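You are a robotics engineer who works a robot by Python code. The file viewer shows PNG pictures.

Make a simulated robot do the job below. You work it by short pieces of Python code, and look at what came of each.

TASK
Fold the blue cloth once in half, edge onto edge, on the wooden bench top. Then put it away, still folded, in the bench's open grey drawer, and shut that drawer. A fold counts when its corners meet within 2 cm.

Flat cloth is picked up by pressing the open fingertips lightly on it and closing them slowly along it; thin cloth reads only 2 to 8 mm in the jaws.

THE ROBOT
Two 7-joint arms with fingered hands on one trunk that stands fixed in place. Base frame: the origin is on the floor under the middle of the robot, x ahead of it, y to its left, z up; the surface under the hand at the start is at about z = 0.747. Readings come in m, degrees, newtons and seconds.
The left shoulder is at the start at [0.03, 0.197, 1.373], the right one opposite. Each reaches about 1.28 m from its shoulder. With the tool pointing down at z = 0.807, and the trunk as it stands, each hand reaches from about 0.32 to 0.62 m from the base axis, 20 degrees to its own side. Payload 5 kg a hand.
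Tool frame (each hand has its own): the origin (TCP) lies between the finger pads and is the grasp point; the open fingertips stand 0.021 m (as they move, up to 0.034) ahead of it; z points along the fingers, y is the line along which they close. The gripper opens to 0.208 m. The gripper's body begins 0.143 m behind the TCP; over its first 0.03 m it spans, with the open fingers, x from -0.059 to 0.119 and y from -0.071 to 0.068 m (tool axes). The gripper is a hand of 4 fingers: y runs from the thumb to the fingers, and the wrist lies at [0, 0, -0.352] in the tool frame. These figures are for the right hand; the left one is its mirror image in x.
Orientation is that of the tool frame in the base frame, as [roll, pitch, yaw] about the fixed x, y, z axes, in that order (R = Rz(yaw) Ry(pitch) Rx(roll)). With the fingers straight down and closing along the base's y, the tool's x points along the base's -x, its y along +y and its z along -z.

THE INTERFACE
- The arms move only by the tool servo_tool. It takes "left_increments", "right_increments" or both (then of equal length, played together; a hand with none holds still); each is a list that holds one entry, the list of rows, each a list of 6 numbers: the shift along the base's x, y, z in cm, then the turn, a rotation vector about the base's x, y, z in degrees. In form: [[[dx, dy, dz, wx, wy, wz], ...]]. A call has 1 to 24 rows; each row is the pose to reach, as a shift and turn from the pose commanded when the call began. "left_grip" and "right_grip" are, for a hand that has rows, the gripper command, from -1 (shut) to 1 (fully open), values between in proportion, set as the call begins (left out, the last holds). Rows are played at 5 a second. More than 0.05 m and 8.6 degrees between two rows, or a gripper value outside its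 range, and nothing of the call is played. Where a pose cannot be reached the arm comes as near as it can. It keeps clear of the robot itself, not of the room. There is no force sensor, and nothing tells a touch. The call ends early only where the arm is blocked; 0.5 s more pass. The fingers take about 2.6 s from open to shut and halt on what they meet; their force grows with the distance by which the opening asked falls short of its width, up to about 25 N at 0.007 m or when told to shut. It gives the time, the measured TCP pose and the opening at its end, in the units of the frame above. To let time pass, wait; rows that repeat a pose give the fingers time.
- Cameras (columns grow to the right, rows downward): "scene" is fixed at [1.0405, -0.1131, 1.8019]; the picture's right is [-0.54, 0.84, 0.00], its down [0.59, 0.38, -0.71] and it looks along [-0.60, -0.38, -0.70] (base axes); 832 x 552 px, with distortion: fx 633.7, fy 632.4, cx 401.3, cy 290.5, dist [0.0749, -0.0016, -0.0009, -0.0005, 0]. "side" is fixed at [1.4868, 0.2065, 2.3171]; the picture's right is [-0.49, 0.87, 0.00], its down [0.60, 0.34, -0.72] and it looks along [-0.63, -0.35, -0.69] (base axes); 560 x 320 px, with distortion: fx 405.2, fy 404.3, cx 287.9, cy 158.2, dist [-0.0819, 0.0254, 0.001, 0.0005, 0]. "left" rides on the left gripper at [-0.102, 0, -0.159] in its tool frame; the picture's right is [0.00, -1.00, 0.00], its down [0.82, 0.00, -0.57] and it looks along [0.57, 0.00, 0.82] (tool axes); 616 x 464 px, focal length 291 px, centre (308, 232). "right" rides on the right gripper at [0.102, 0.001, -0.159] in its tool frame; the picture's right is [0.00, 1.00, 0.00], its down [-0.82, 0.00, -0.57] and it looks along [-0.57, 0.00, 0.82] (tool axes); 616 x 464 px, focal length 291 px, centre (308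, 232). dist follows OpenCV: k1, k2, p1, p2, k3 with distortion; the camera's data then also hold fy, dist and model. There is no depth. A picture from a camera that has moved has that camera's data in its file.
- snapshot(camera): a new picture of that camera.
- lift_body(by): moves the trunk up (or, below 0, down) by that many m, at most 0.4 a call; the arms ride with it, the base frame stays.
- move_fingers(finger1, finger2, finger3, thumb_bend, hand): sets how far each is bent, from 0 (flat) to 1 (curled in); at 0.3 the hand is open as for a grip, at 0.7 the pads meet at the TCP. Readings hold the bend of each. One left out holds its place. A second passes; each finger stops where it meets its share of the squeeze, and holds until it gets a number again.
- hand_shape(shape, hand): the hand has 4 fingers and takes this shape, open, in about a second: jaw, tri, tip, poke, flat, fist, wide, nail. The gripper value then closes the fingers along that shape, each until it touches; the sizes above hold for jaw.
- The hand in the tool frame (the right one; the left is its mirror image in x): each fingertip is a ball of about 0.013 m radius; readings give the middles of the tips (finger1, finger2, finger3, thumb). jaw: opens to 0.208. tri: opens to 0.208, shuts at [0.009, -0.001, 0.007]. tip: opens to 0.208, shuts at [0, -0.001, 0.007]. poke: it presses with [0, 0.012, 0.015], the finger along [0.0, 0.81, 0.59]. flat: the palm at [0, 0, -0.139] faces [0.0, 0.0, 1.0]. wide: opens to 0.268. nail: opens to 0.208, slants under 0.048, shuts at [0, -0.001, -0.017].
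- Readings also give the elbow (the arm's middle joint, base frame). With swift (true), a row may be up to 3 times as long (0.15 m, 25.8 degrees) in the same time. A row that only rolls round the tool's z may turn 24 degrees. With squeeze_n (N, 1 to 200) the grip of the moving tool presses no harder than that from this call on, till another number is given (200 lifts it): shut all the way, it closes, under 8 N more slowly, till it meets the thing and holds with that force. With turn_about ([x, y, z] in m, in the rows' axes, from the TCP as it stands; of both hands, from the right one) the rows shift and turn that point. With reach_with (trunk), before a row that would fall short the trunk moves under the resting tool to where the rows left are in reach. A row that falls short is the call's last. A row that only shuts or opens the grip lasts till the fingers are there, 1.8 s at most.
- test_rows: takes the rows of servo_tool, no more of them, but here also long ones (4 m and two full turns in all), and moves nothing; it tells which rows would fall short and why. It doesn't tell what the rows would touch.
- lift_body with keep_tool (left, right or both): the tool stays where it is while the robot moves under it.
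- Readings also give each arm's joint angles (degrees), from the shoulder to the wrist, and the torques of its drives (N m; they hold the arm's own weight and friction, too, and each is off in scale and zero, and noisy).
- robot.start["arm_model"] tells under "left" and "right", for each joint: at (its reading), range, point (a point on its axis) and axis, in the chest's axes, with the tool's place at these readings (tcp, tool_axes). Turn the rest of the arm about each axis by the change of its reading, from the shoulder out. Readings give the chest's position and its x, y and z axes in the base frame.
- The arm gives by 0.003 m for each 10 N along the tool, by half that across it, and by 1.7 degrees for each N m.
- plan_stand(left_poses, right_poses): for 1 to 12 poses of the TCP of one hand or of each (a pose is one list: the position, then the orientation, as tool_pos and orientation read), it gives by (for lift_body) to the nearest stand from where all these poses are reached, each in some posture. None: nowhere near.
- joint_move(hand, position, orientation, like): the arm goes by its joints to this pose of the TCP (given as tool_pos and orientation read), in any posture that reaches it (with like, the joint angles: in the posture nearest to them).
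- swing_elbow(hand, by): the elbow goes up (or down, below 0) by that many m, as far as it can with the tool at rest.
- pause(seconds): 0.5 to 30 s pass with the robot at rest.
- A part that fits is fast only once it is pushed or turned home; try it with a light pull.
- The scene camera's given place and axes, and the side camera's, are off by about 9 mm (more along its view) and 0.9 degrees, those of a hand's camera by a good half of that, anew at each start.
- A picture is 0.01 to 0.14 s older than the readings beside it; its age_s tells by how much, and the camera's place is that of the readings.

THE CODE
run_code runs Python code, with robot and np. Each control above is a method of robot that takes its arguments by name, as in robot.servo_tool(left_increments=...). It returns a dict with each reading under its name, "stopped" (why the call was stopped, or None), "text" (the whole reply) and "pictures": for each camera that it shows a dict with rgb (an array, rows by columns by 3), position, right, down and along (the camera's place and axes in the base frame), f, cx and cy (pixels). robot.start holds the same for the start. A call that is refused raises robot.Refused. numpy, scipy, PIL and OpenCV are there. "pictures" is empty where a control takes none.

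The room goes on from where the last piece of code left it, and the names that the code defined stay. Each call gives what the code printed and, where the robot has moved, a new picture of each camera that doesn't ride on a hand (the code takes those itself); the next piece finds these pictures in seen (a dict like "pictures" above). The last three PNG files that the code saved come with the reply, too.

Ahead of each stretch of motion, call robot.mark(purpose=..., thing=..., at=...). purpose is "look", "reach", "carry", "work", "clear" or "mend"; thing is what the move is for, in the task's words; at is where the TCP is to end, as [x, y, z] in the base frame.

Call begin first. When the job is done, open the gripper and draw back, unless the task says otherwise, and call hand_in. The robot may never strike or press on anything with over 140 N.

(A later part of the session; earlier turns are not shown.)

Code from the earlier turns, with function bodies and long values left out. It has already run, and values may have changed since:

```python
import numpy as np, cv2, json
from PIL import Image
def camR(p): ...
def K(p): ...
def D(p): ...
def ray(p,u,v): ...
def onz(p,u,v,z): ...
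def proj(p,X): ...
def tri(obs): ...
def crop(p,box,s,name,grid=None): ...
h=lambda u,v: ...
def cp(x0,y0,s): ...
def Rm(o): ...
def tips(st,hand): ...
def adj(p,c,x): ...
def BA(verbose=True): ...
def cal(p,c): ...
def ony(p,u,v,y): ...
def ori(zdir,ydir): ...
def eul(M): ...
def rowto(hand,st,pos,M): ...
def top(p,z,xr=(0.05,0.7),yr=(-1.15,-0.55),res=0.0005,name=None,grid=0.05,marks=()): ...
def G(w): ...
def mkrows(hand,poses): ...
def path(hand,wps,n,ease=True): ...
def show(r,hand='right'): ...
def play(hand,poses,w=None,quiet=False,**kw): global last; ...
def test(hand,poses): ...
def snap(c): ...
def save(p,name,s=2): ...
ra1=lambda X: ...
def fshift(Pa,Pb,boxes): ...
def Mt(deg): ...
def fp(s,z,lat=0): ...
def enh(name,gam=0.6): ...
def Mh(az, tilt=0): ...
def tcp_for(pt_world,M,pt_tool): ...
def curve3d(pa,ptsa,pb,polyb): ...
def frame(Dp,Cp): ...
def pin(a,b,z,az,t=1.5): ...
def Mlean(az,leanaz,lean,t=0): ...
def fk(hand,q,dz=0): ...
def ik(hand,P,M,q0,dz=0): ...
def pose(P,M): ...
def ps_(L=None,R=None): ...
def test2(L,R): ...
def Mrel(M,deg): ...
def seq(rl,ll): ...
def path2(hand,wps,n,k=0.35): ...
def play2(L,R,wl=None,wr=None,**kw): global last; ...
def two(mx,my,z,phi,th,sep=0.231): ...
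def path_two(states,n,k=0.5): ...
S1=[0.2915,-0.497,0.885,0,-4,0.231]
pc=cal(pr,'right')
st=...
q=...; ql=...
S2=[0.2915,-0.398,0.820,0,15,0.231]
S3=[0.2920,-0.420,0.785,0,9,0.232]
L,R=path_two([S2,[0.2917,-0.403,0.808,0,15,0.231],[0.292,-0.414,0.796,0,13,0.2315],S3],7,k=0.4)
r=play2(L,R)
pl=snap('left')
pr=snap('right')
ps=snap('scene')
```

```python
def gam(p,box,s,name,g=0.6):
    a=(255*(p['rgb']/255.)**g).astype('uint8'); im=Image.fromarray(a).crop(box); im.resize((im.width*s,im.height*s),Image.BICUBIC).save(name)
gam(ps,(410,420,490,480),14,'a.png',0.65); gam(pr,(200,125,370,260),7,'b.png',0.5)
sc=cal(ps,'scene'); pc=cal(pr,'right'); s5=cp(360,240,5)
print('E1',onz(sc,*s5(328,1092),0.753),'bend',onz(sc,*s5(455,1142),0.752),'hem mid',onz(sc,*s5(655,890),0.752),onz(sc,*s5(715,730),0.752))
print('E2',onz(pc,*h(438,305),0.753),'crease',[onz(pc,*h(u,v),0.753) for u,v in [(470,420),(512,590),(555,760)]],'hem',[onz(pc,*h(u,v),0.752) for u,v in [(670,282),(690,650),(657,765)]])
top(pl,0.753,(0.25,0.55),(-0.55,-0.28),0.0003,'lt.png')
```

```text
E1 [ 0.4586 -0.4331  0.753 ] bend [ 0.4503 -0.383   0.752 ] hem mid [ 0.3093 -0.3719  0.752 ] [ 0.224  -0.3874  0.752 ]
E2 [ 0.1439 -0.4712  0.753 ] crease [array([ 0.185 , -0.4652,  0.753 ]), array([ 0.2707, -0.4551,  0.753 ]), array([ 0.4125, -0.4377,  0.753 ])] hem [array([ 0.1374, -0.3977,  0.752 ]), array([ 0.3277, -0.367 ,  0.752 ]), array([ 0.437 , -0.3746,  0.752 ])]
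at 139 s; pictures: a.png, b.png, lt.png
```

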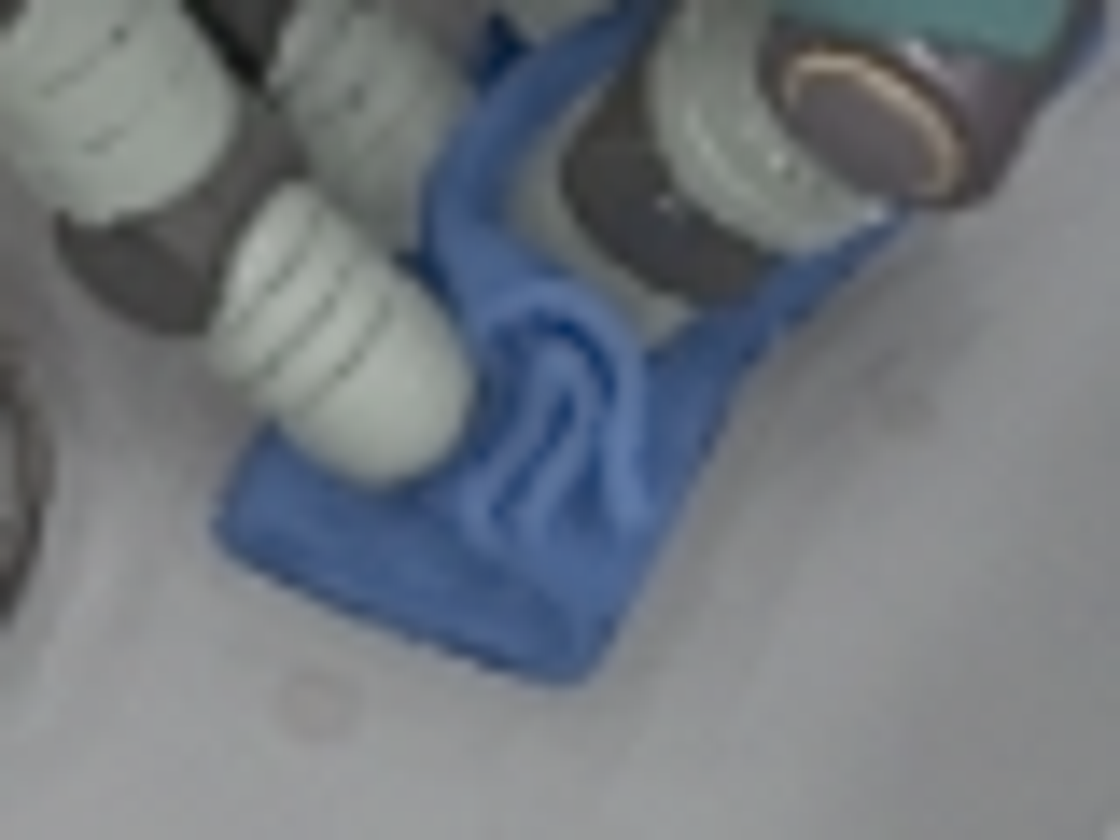

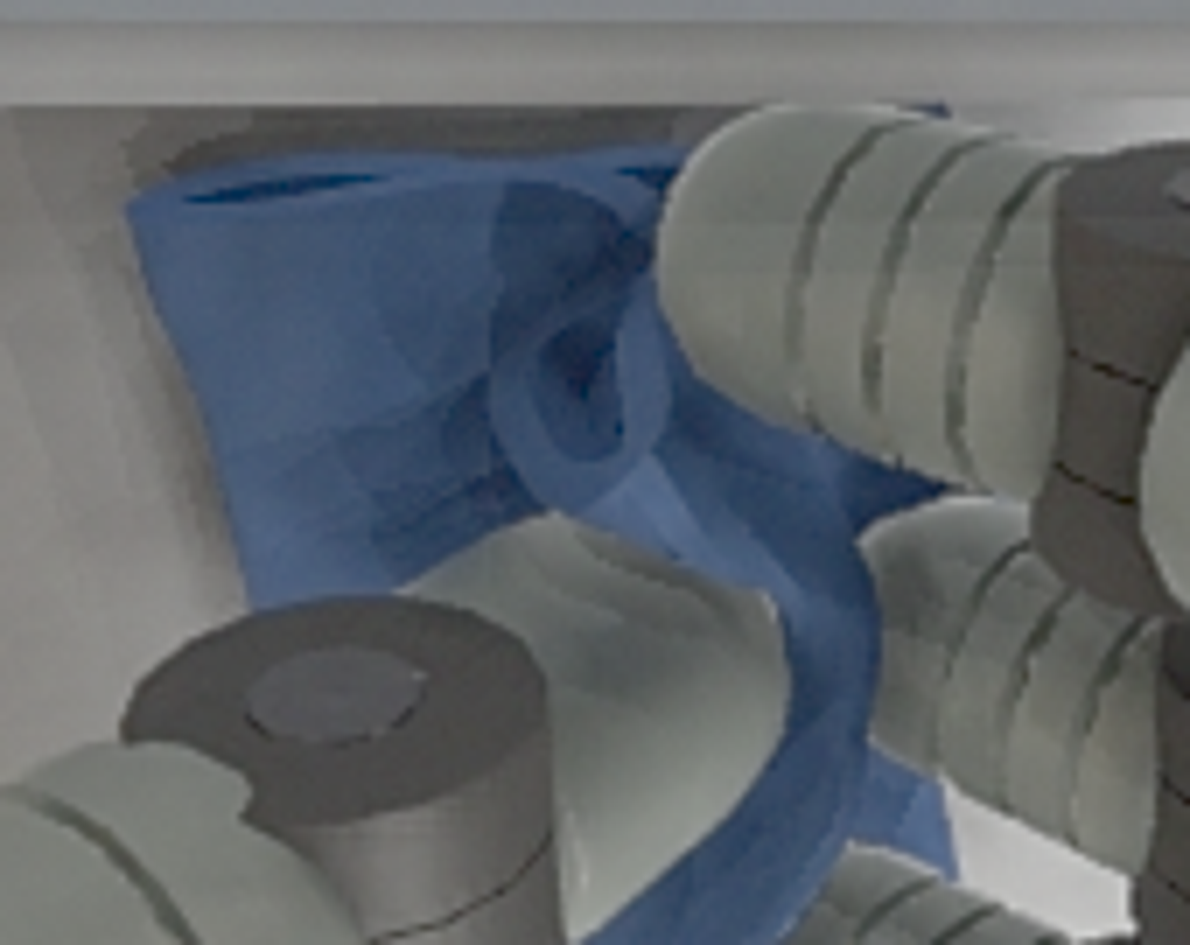

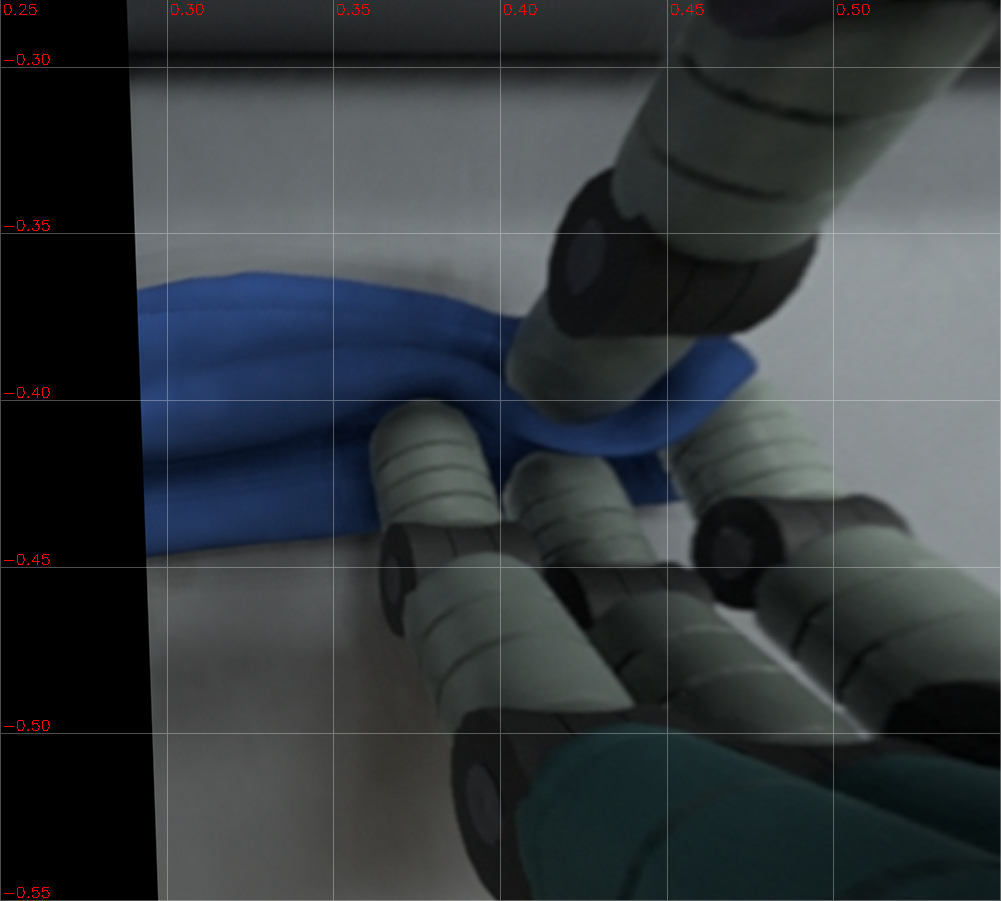

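```python
A_=[0.2915,-0.508,0.874,0,-4,0.231]
L,R=path_two([S3,[0.2915,-0.418,0.835,0,5,0.231],[0.2915,-0.445,0.878,0,0,0.231],[0.2915,-0.485,0.884,0,-3,0.231],A_],14,k=0.7)
t=robot.test_rows(left_increments=[mkrows('left',L)],right_increments=[mkrows('right',R)])['text']; print(t)
if 'every row is in reach' in t:
    robot.mark(purpose='mend',thing='blue cloth',at=[0.407,-0.508,0.874])
    r=play2(L,R)
    pl=snap('left'); pr=snap('right'); ps=snap('scene')
    save(pl,'l.png'); save(pr,'r.png'); gam(ps,(360,370,470,480),10,'s.png',0.7)
```

```text
every row is in reach
left fingertips at the last pose, as now bent (base frame): [[0.37, -0.513, 0.87], [0.408, -0.523, 0.867], [0.444, -0.505, 0.87], [0.407, -0.491, 0.868]]
right fingertips at the last pose, as now bent (base frame): [[0.138, -0.505, 0.869], [0.174, -0.489, 0.864], [0.212, -0.499, 0.869], [0.176, -0.519, 0.873]]
t 141.9 stopped None pos [0.4066, -0.5064, 0.8732] cmd [ 0.409 -0.508  0.875] ori [174.8, 0.4, 1.2] w 0.0
  tips [[-0.0374, 0.004, 0.0057], [0.0002, 0.0167, 0.0094], [0.0372, -0.0012, 0.0058], [0.0003, -0.0168, 0.005]] bend [0.72, 0.68, 0.74, 0.69] tipz [0.8681 0.8654 0.8671 0.8667]
  q [-44.2, 91.6, 16.9, 71.2, -47.0, 38.5, -0.8] tau [-7.08, -50.59, 7.82, -13.86, -0.85, -0.35, 0.31] elbow [0.3638, -0.1422, 1.5271] chest [0.0036, -0.0063, 1.4594]
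t 141.9 stopped None pos [0.1763, -0.5057, 0.8761] cmd [ 0.175 -0.51   0.874] ori [-178.0, -0.1, -176.9] w 0.0016
  tips [[0.0369, 0.0046, 0.0066], [-0.0008, 0.0198, 0.0101], [-0.0372, 0.0071, 0.0058], [0.0011, -0.0123, 0.0029]] bend [0.72, 0.67, 0.72, 0.7] tipz [0.8694 0.8653 0.87   0.8736]
  q [85.7, 43.7, 18.7, 139.9, -140.9, 30.2, -26.4] tau [-0.67, -36.18, 5.07, 7.26, 0.51, 0.86, 0.06] elbow [0.067, -0.6423, 1.6367] chest [0.0036, -0.0063, 1.4594]
at 142 s; pictures: scene, side, l.png, r.png, s.png
```

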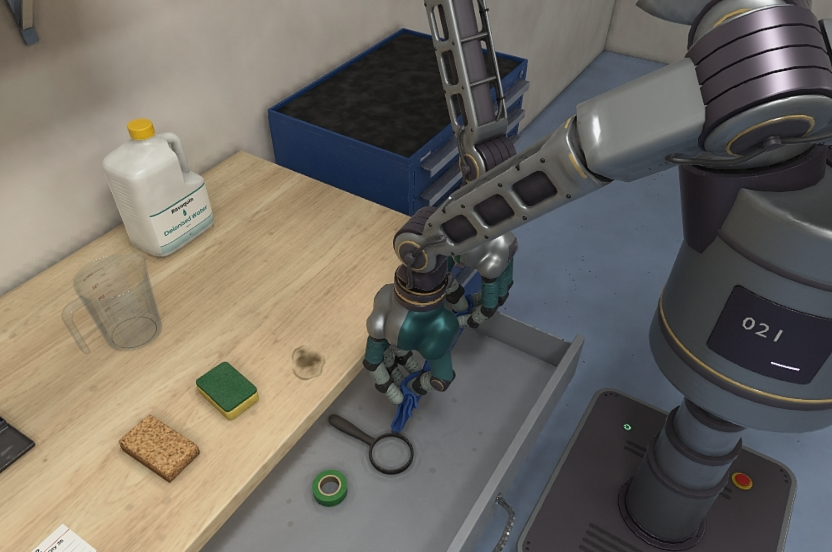

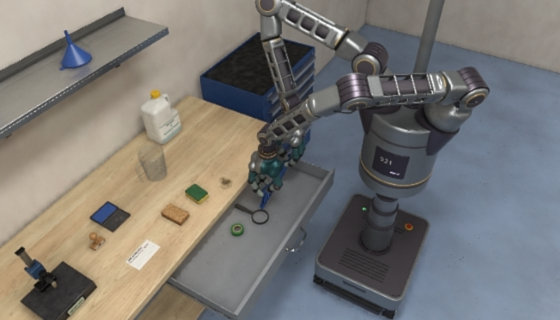

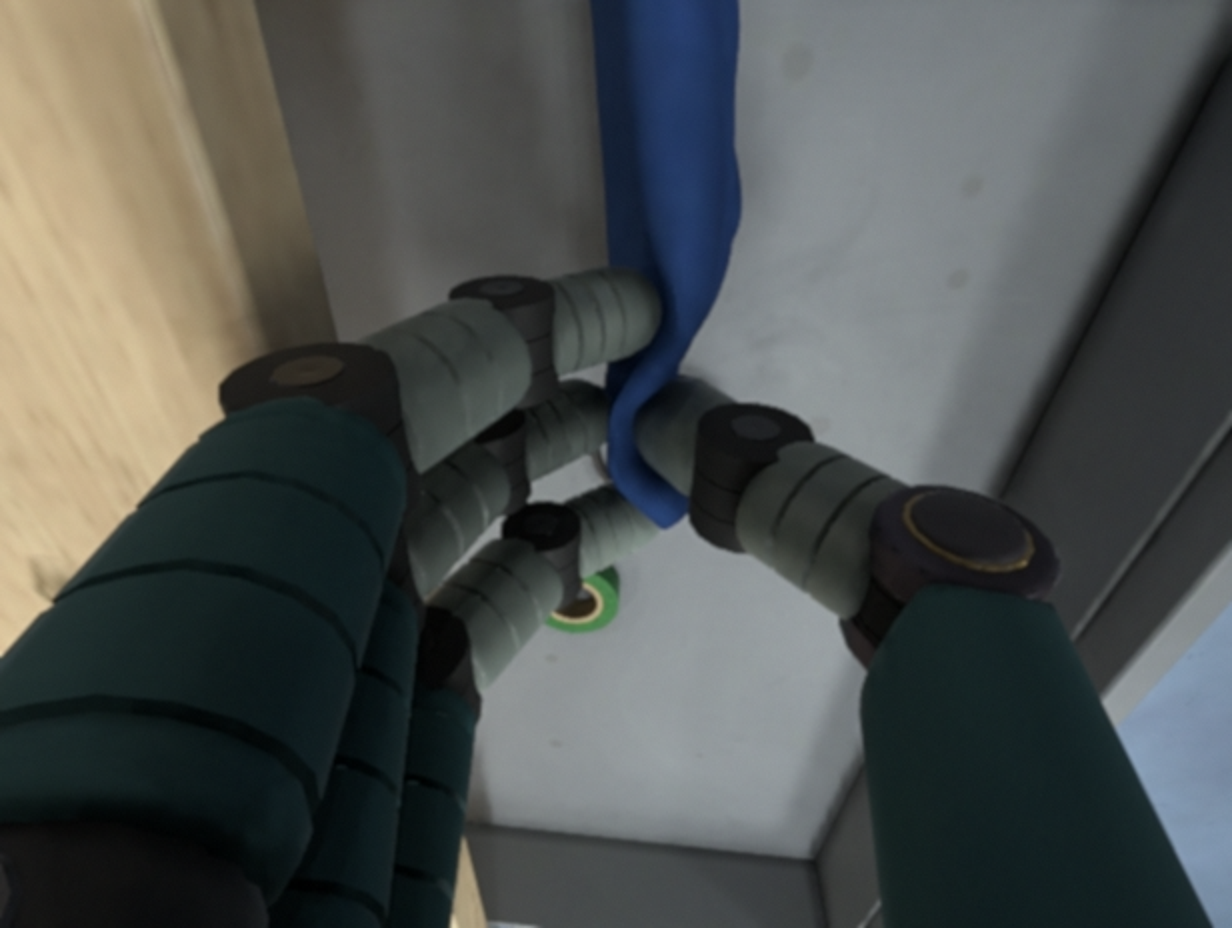

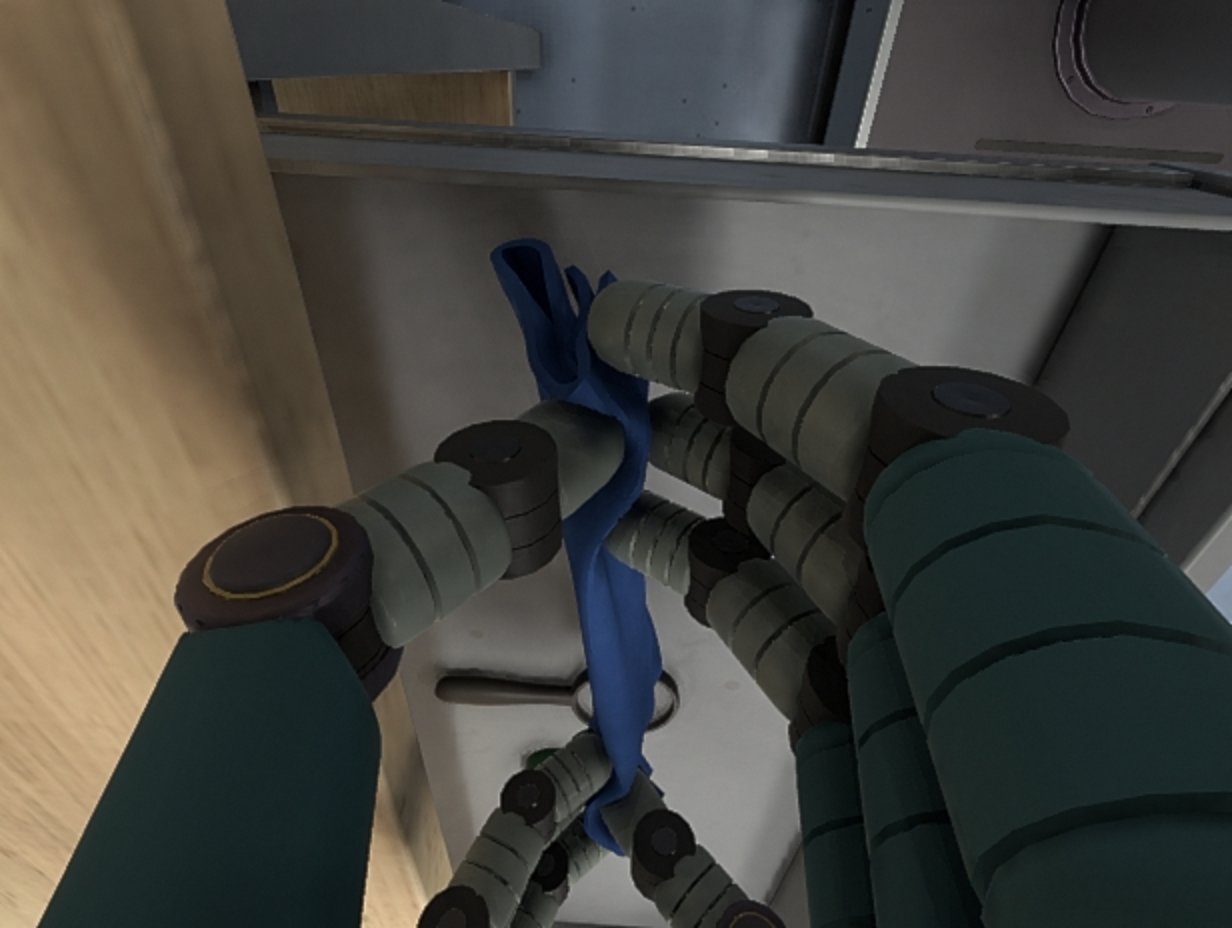

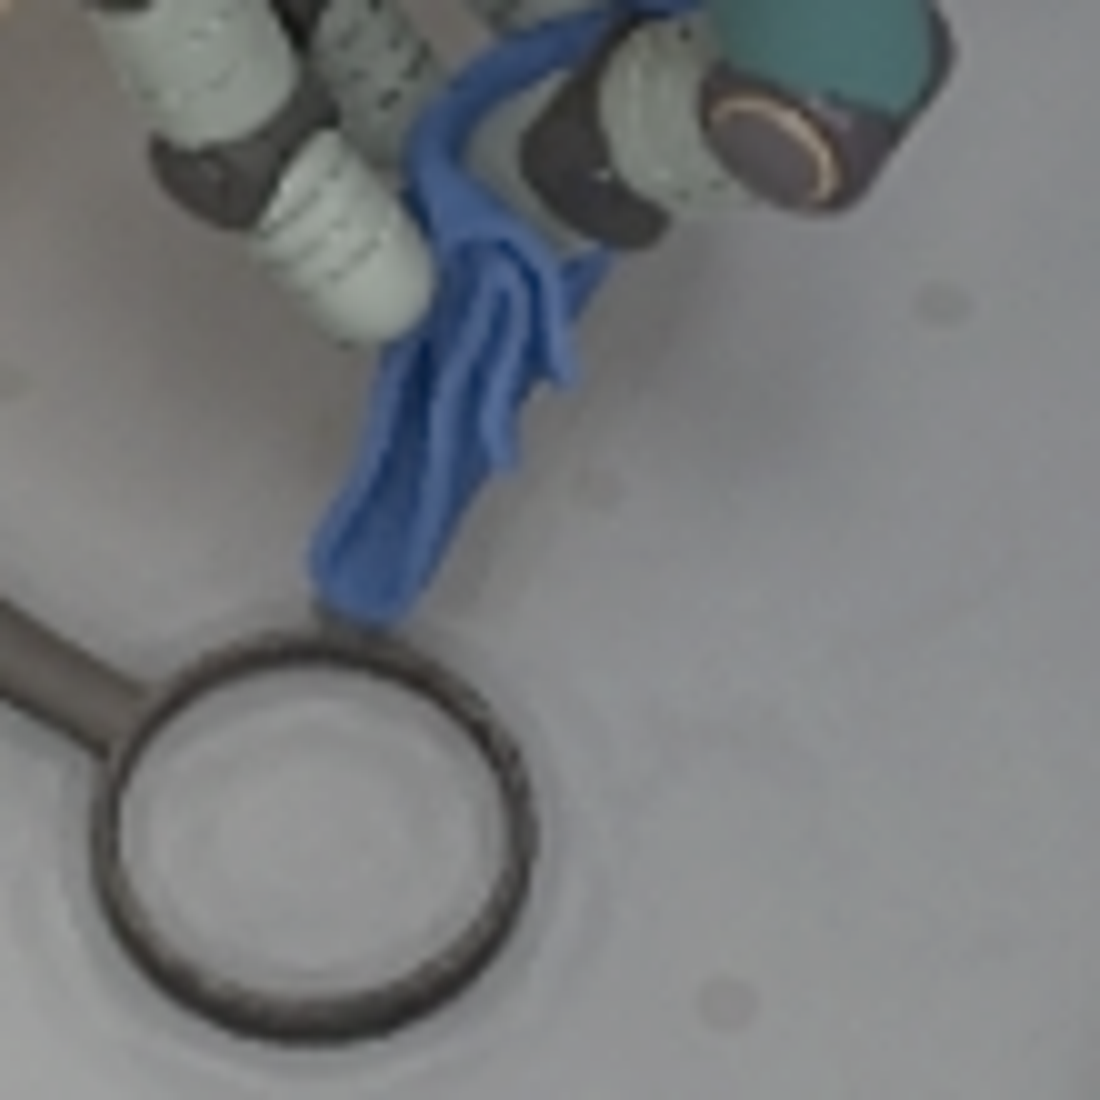

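```python
sc=cal(ps,'scene'); s10=cp(360,370,10)
def onx(p,u,v,x):
    a=onz(p,u,v,0.7); b=onz(p,u,v,0.9); return a+(b-a)*(x-a[0])/(b[0]-a[0])
for x in (0.435,0.445): print(x,'lower tip',onx(sc,*s10(505,470),x),'top tip',onx(sc,*s10(568,388),x),'crease',onx(sc,*s10(365,622),x),'apex',onx(sc,*s10(500,225),x))
C_=[0.2915,-0.456,0.812,0,15,0.231]
L,R=path_two([A_,[0.2915,-0.502,0.860,0,-1,0.231],[0.2915,-0.477,0.836,0,8,0.231],C_],10,k=0.5)
robot.mark(purpose='carry',thing='blue cloth',at=[0.407,-0.415,0.773])
r=play2(L,R)
pl=snap('left'); pr=snap('right'); ps=snap('scene')
save(pl,'l.png'); save(pr,'r.png'); gam(ps,(370,330,520,480),8,'s.png',0.7)
```

```text
0.435 lower tip [ 0.435  -0.4825  0.8186] top tip [ 0.435  -0.4694  0.8538] crease [ 0.435  -0.5142  0.7441] apex [ 0.435  -0.4844  0.8912]
0.445 lower tip [ 0.445  -0.4764  0.8351] top tip [ 0.445  -0.4634  0.8697] crease [ 0.445  -0.5076  0.7618] apex [ 0.445  -0.4782  0.9064]
t 144.4 stopped None pos [0.4062, -0.4555, 0.8118] cmd [ 0.409 -0.456  0.813] ori [-166.8, 0.0, 1.1] w 0.0
  tips [[-0.0368, 0.0031, 0.006], [0.0002, 0.0167, 0.0094], [0.0365, -0.0016, 0.006], [0.0001, -0.0172, 0.0063]] bend [0.72, 0.69, 0.74, 0.69] tipz [0.8053 0.7988 0.8063 0.8096]
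  q [-49.1, 105.1, 16.1, 49.3, -42.6, 61.6, -7.4] tau [-6.5, -52.24, 3.74, -15.37, -1.0, 1.35, 0.24] elbow [0.3159, -0.1871, 1.4266] chest [0.0037, -0.0068, 1.4595]
t 144.4 stopped None pos [0.1769, -0.4563, 0.815] cmd [ 0.175 -0.458  0.812] ori [163.5, -0.1, -177.0] w 0.0015
  tips [[0.0367, 0.0054, 0.0048], [-0.0008, 0.0198, 0.0101], [-0.0372, 0.0071, 0.0058], [0.0011, -0.0123, 0.0029]] bend [0.72, 0.67, 0.72, 0.7] tipz [0.812  0.8109 0.8114 0.8087]
  q [69.5, 50.1, -1.8, 126.9, -124.5, 0.7, -39.1] tau [-2.81, -39.1, 1.19, 6.66, 0.11, -0.46, 0.01] elbow [0.1678, -0.6404, 1.591] chest [0.0037, -0.0068, 1.4595]
at 144 s; pictures: scene, side, l.png, r.png, s.png
```

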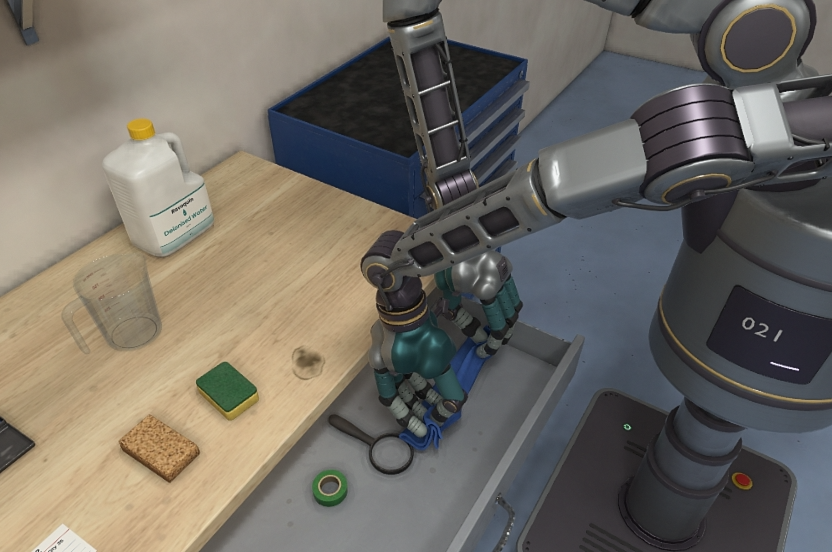

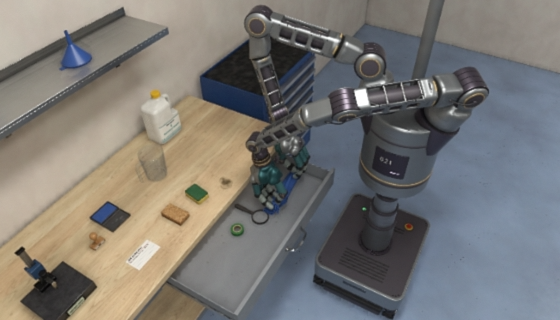

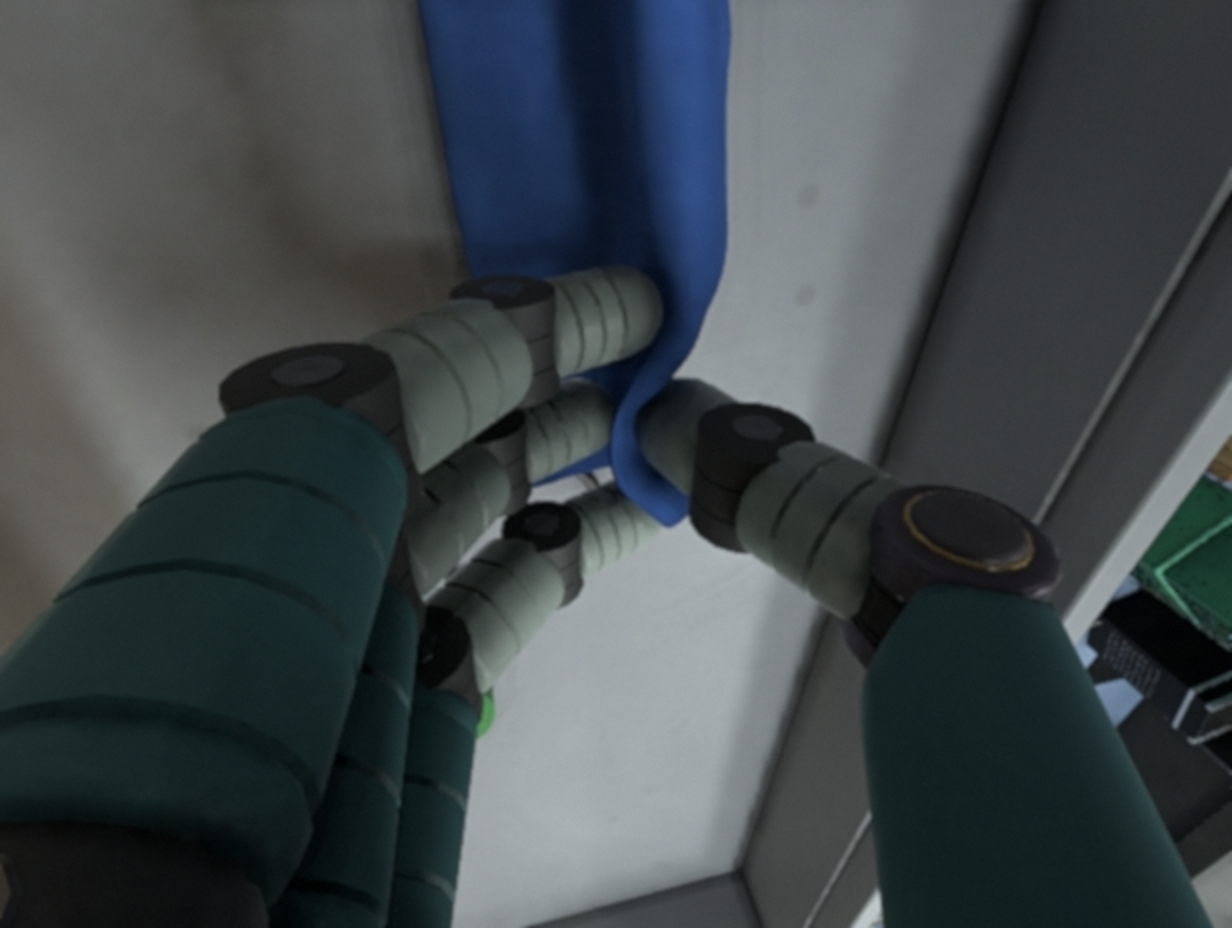

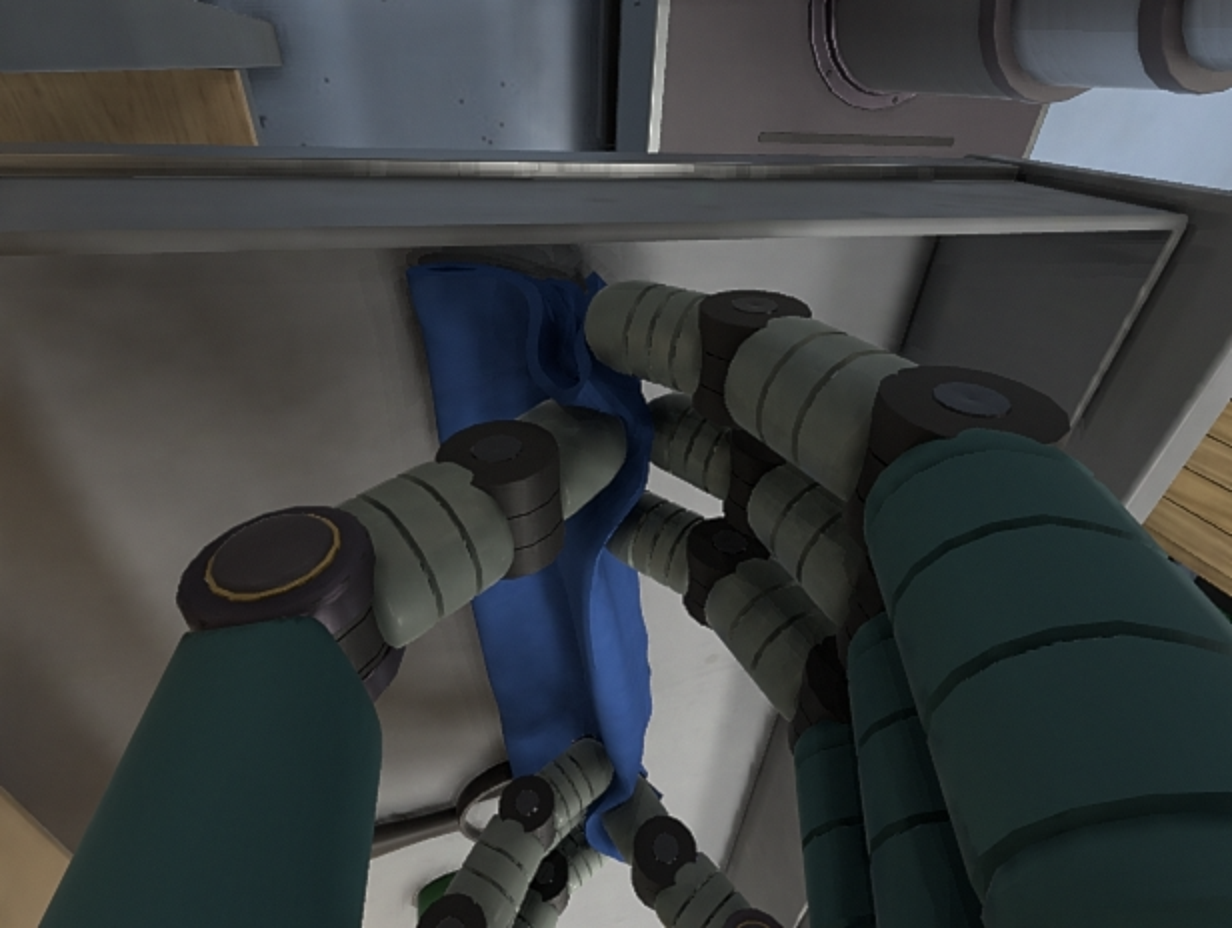

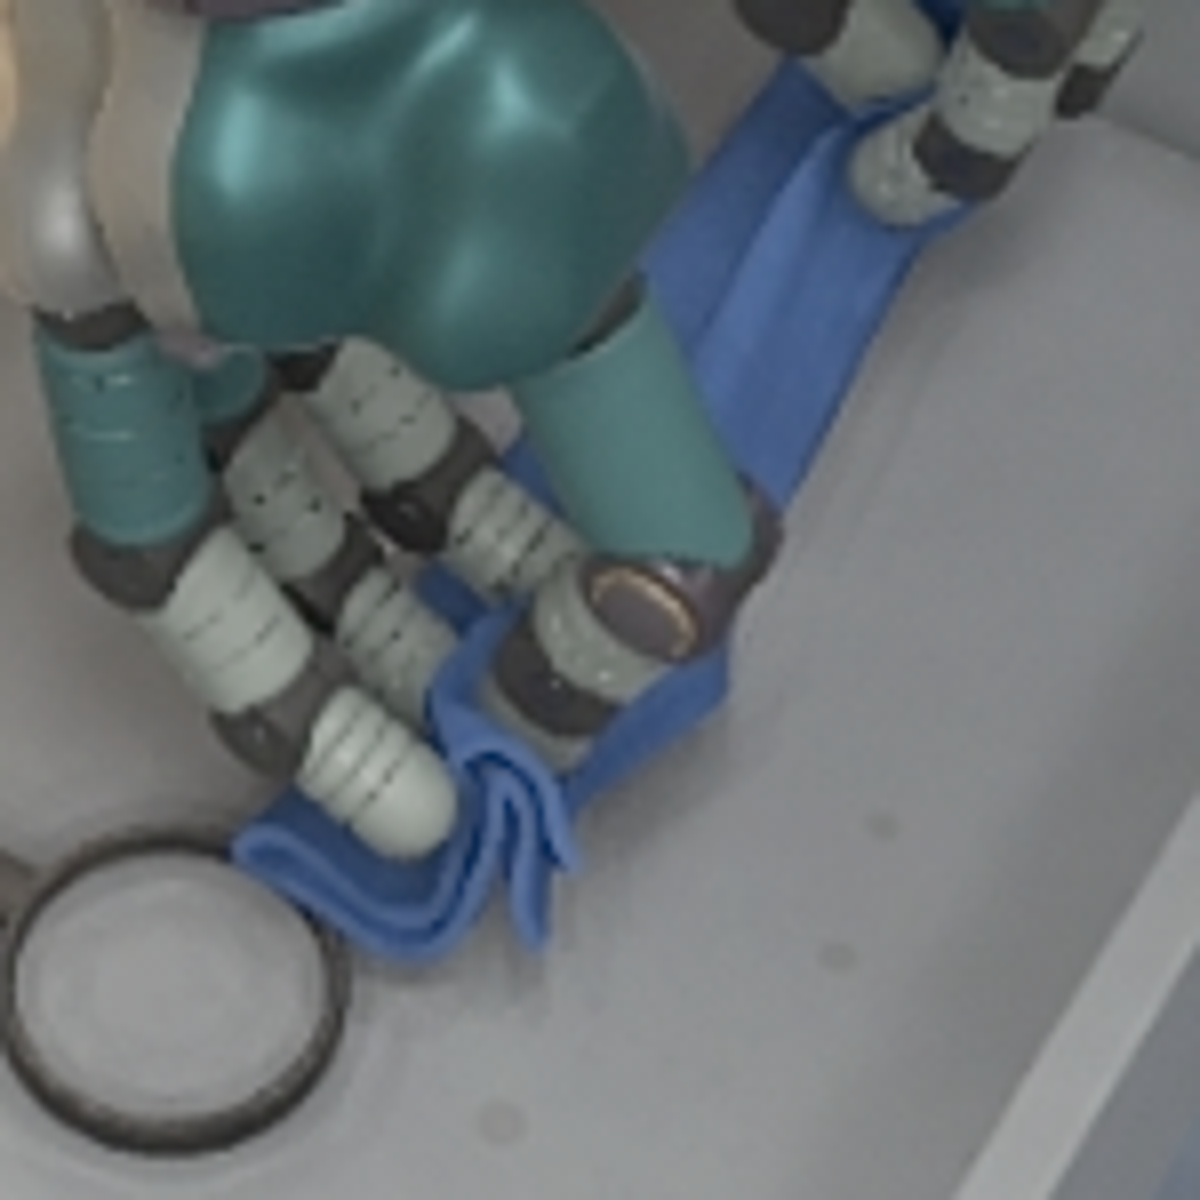

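```python
E_=[0.2915,-0.458,0.785,0,13,0.2315]
L,R=path_two([C_,[0.2915,-0.454,0.802,0,16,0.231],[0.2915,-0.459,0.792,0,15,0.231],E_],6,k=0.4)
robot.mark(purpose='carry',thing='blue cloth',at=[0.407,-0.415,0.773])
r=play2(L,R)
pl=snap('left'); pr=snap('right'); ps=snap('scene')
save(pl,'l.png'); save(pr,'r.png'); gam(ps,(370,330,520,480),8,'s.png',0.7)
```

```text
t 146.1 stopped None pos [0.4059, -0.4568, 0.7866] cmd [ 0.4093 -0.458   0.786 ] ori [-168.6, -0.1, 1.1] w 0.0
  tips [[-0.0368, 0.0031, 0.006], [0.0002, 0.0167, 0.0094], [0.0365, -0.0016, 0.006], [0.0006, -0.0175, 0.0052]] bend [0.72, 0.69, 0.74, 0.69] tipz [0.78   0.7741 0.7811 0.785 ]
  q [-48.4, 106.5, 15.4, 49.6, -43.1, 57.9, -7.1] tau [-6.96, -50.7, 4.69, -14.36, -1.04, 1.18, 0.34] elbow [0.3193, -0.1847, 1.4139] chest [0.0044, -0.0055, 1.4595]
t 146.1 stopped None pos [0.1763, -0.4565, 0.7866] cmd [ 0.1747 -0.46    0.785 ] ori [165.6, -0.3, -176.8] w 0.0008
  tips [[0.0367, 0.0054, 0.0048], [-0.0008, 0.0198, 0.0101], [-0.0372, 0.0071, 0.0058], [0.0011, -0.0123, 0.0029]] bend [0.72, 0.67, 0.72, 0.71] tipz [0.7835 0.7817 0.7826 0.7807]
  q [75.0, 53.6, 4.3, 125.6, -126.0, 7.4, -39.7] tau [-3.53, -39.08, 1.32, 6.68, 0.54, -0.32, 0.08] elbow [0.1399, -0.6521, 1.5601] chest [0.0044, -0.0055, 1.4595]
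at 146 s; pictures: scene, side, l.png, r.png, s.png
```

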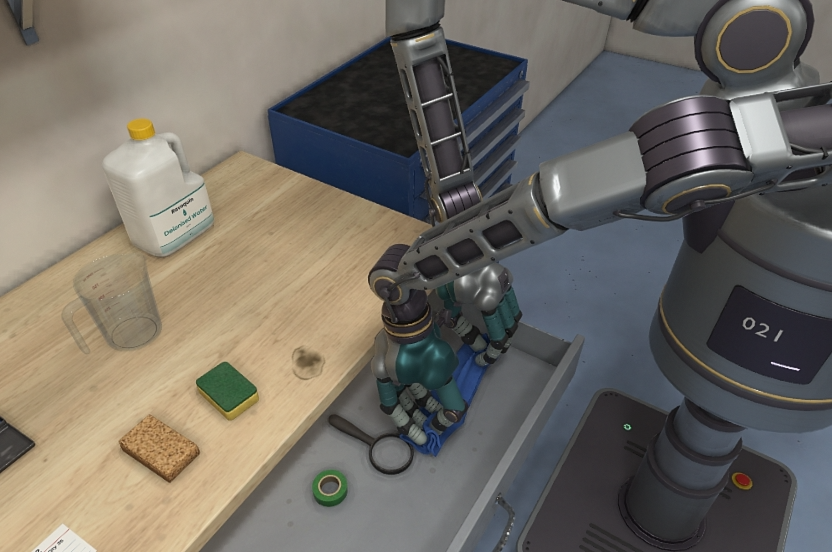

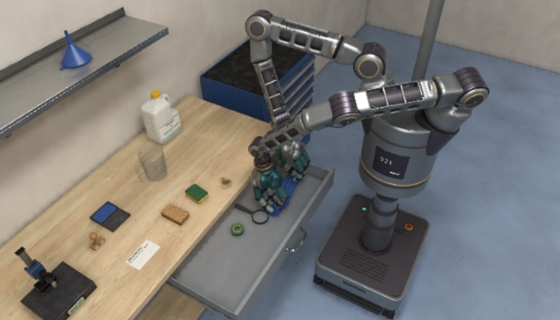

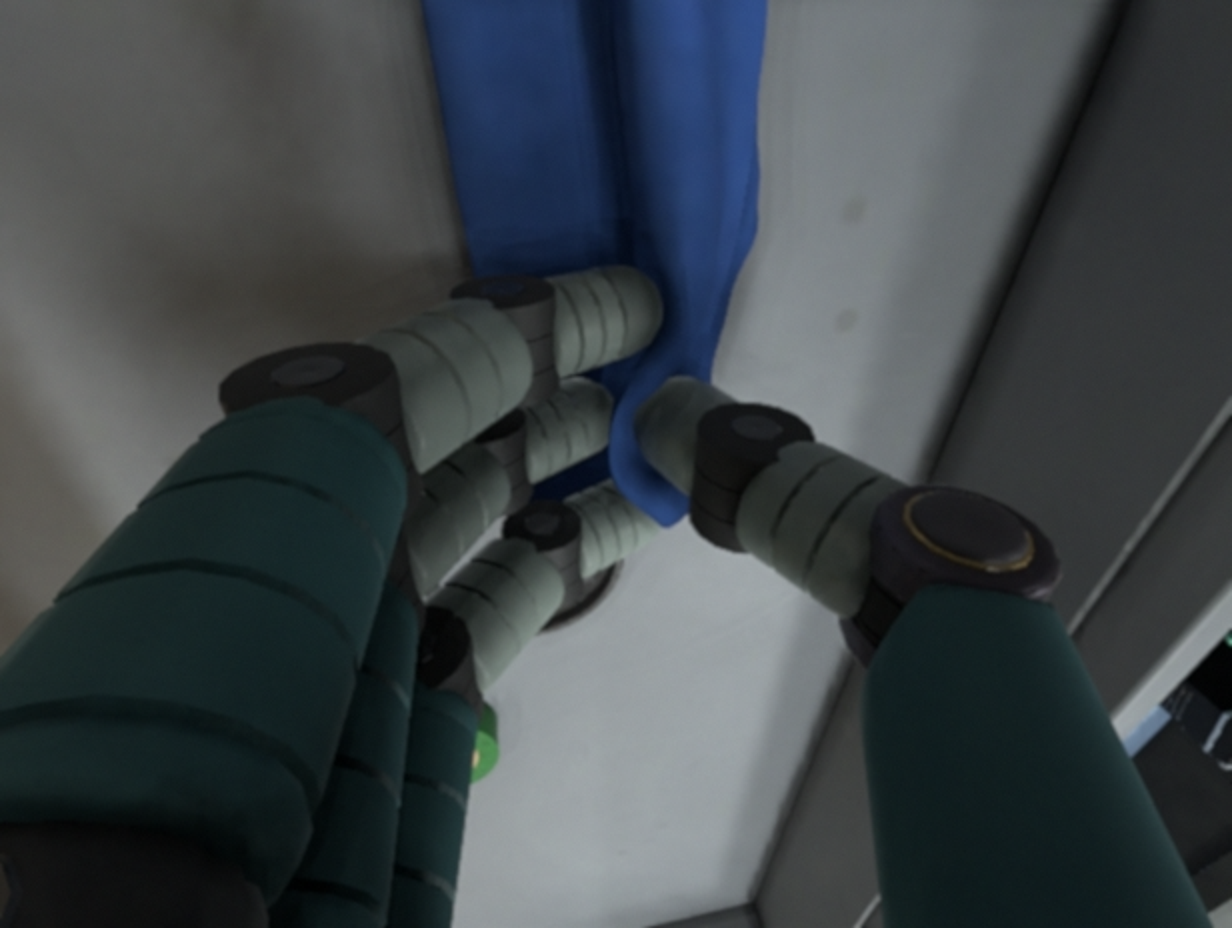

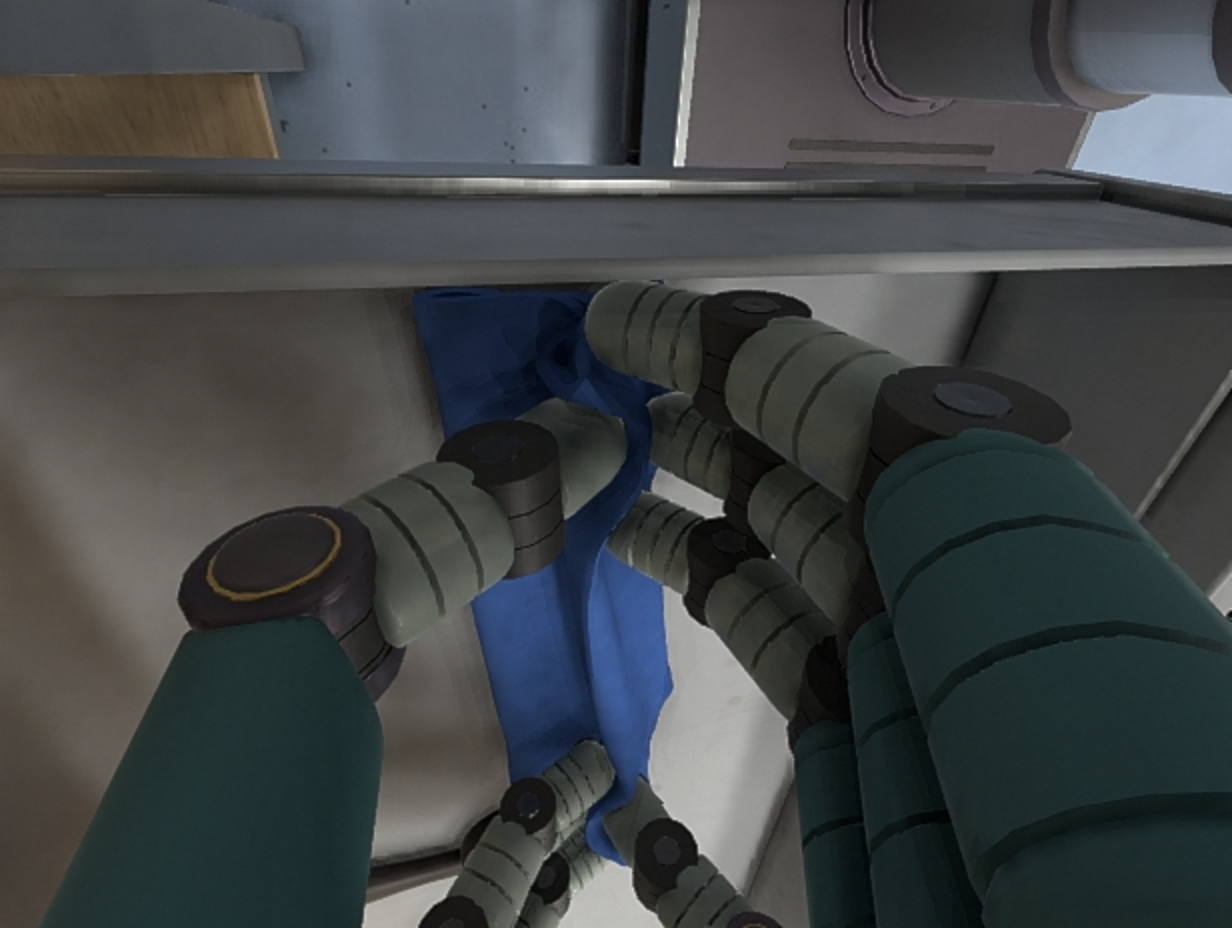

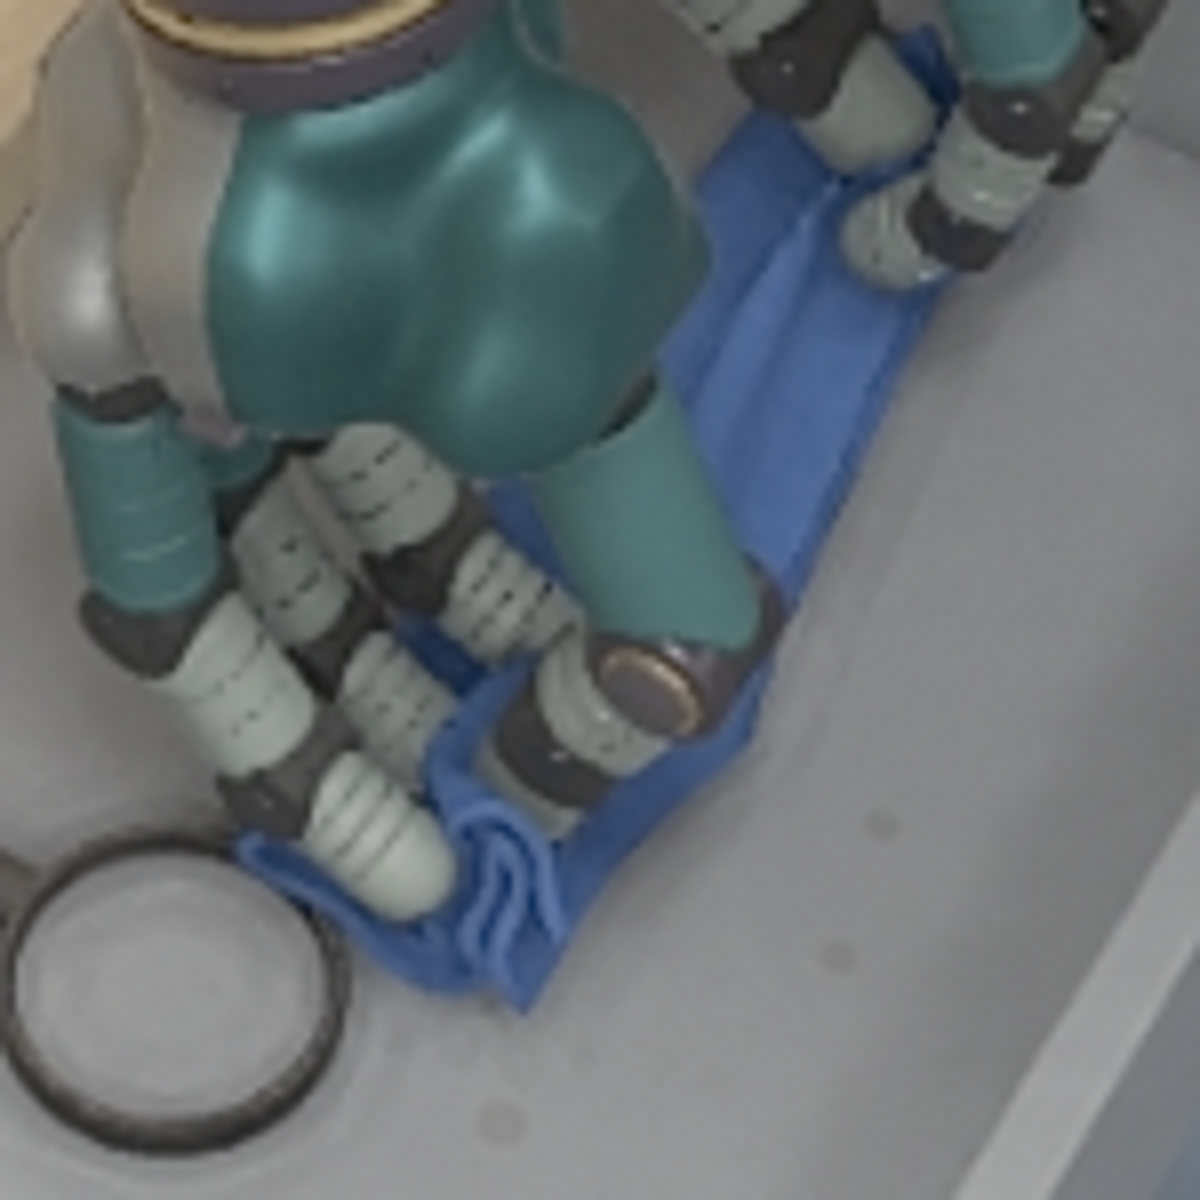

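```python
gam(pl,(270,0,420,200),6,'a.png',0.55); gam(pr,(270,230,360,440),6,'b.png',0.7); gam(ps,(440,345,500,435),13,'c.png',0.7)
sc=cal(ps,'scene'); pc=cal(pr,'right'); s8=cp(370,330,8)
print('scene hem',[onz(sc,*s8(u,v),0.751) for u,v in [(527,1013),(610,890),(750,745),(800,595),(860,470),(945,290)]])
print('right hem',[onz(pc,*h(u,v),0.751) for u,v in [(660,287),(655,470),(664,590),(672,690),(650,745)]])
print('left hem',[onz(pl,*h(u,v),0.751) for u,v in [(767,0),(757,150),(755,240),(712,370)]])
print('crease',onz(sc,*s8(237,850),0.757),[onz(pc,*h(u,v),0.753) for u,v in [(416,297),(440,430),(472,600),(510,780)]])
```

```text
scene hem [array([ 0.4437, -0.4195,  0.751 ]), array([ 0.4038, -0.4199,  0.751 ]), array([ 0.3489, -0.4117,  0.751 ]), array([ 0.3021, -0.4229,  0.751 ]), array([ 0.2586, -0.4288,  0.751 ]), array([ 0.1924, -0.4382,  0.751 ])]
right hem [array([ 0.1378, -0.4363,  0.751 ]), array([ 0.2117, -0.4315,  0.751 ]), array([ 0.2821, -0.4207,  0.751 ]), array([ 0.3633, -0.4081,  0.751 ]), array([ 0.4149, -0.4166,  0.751 ])]
left hem [array([ 0.2903, -0.4105,  0.751 ]), array([ 0.3265, -0.4071,  0.751 ]), array([ 0.3534, -0.4032,  0.751 ]), array([ 0.4007, -0.4125,  0.751 ])]
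crease [ 0.4467 -0.4992  0.757 ] [array([ 0.1381, -0.5132,  0.753 ]), array([ 0.1842, -0.5117,  0.753 ]), array([ 0.2681, -0.5084,  0.753 ]), array([ 0.4164, -0.5004,  0.753 ])]
at 146 s; pictures: a.png, b.png, c.png
```

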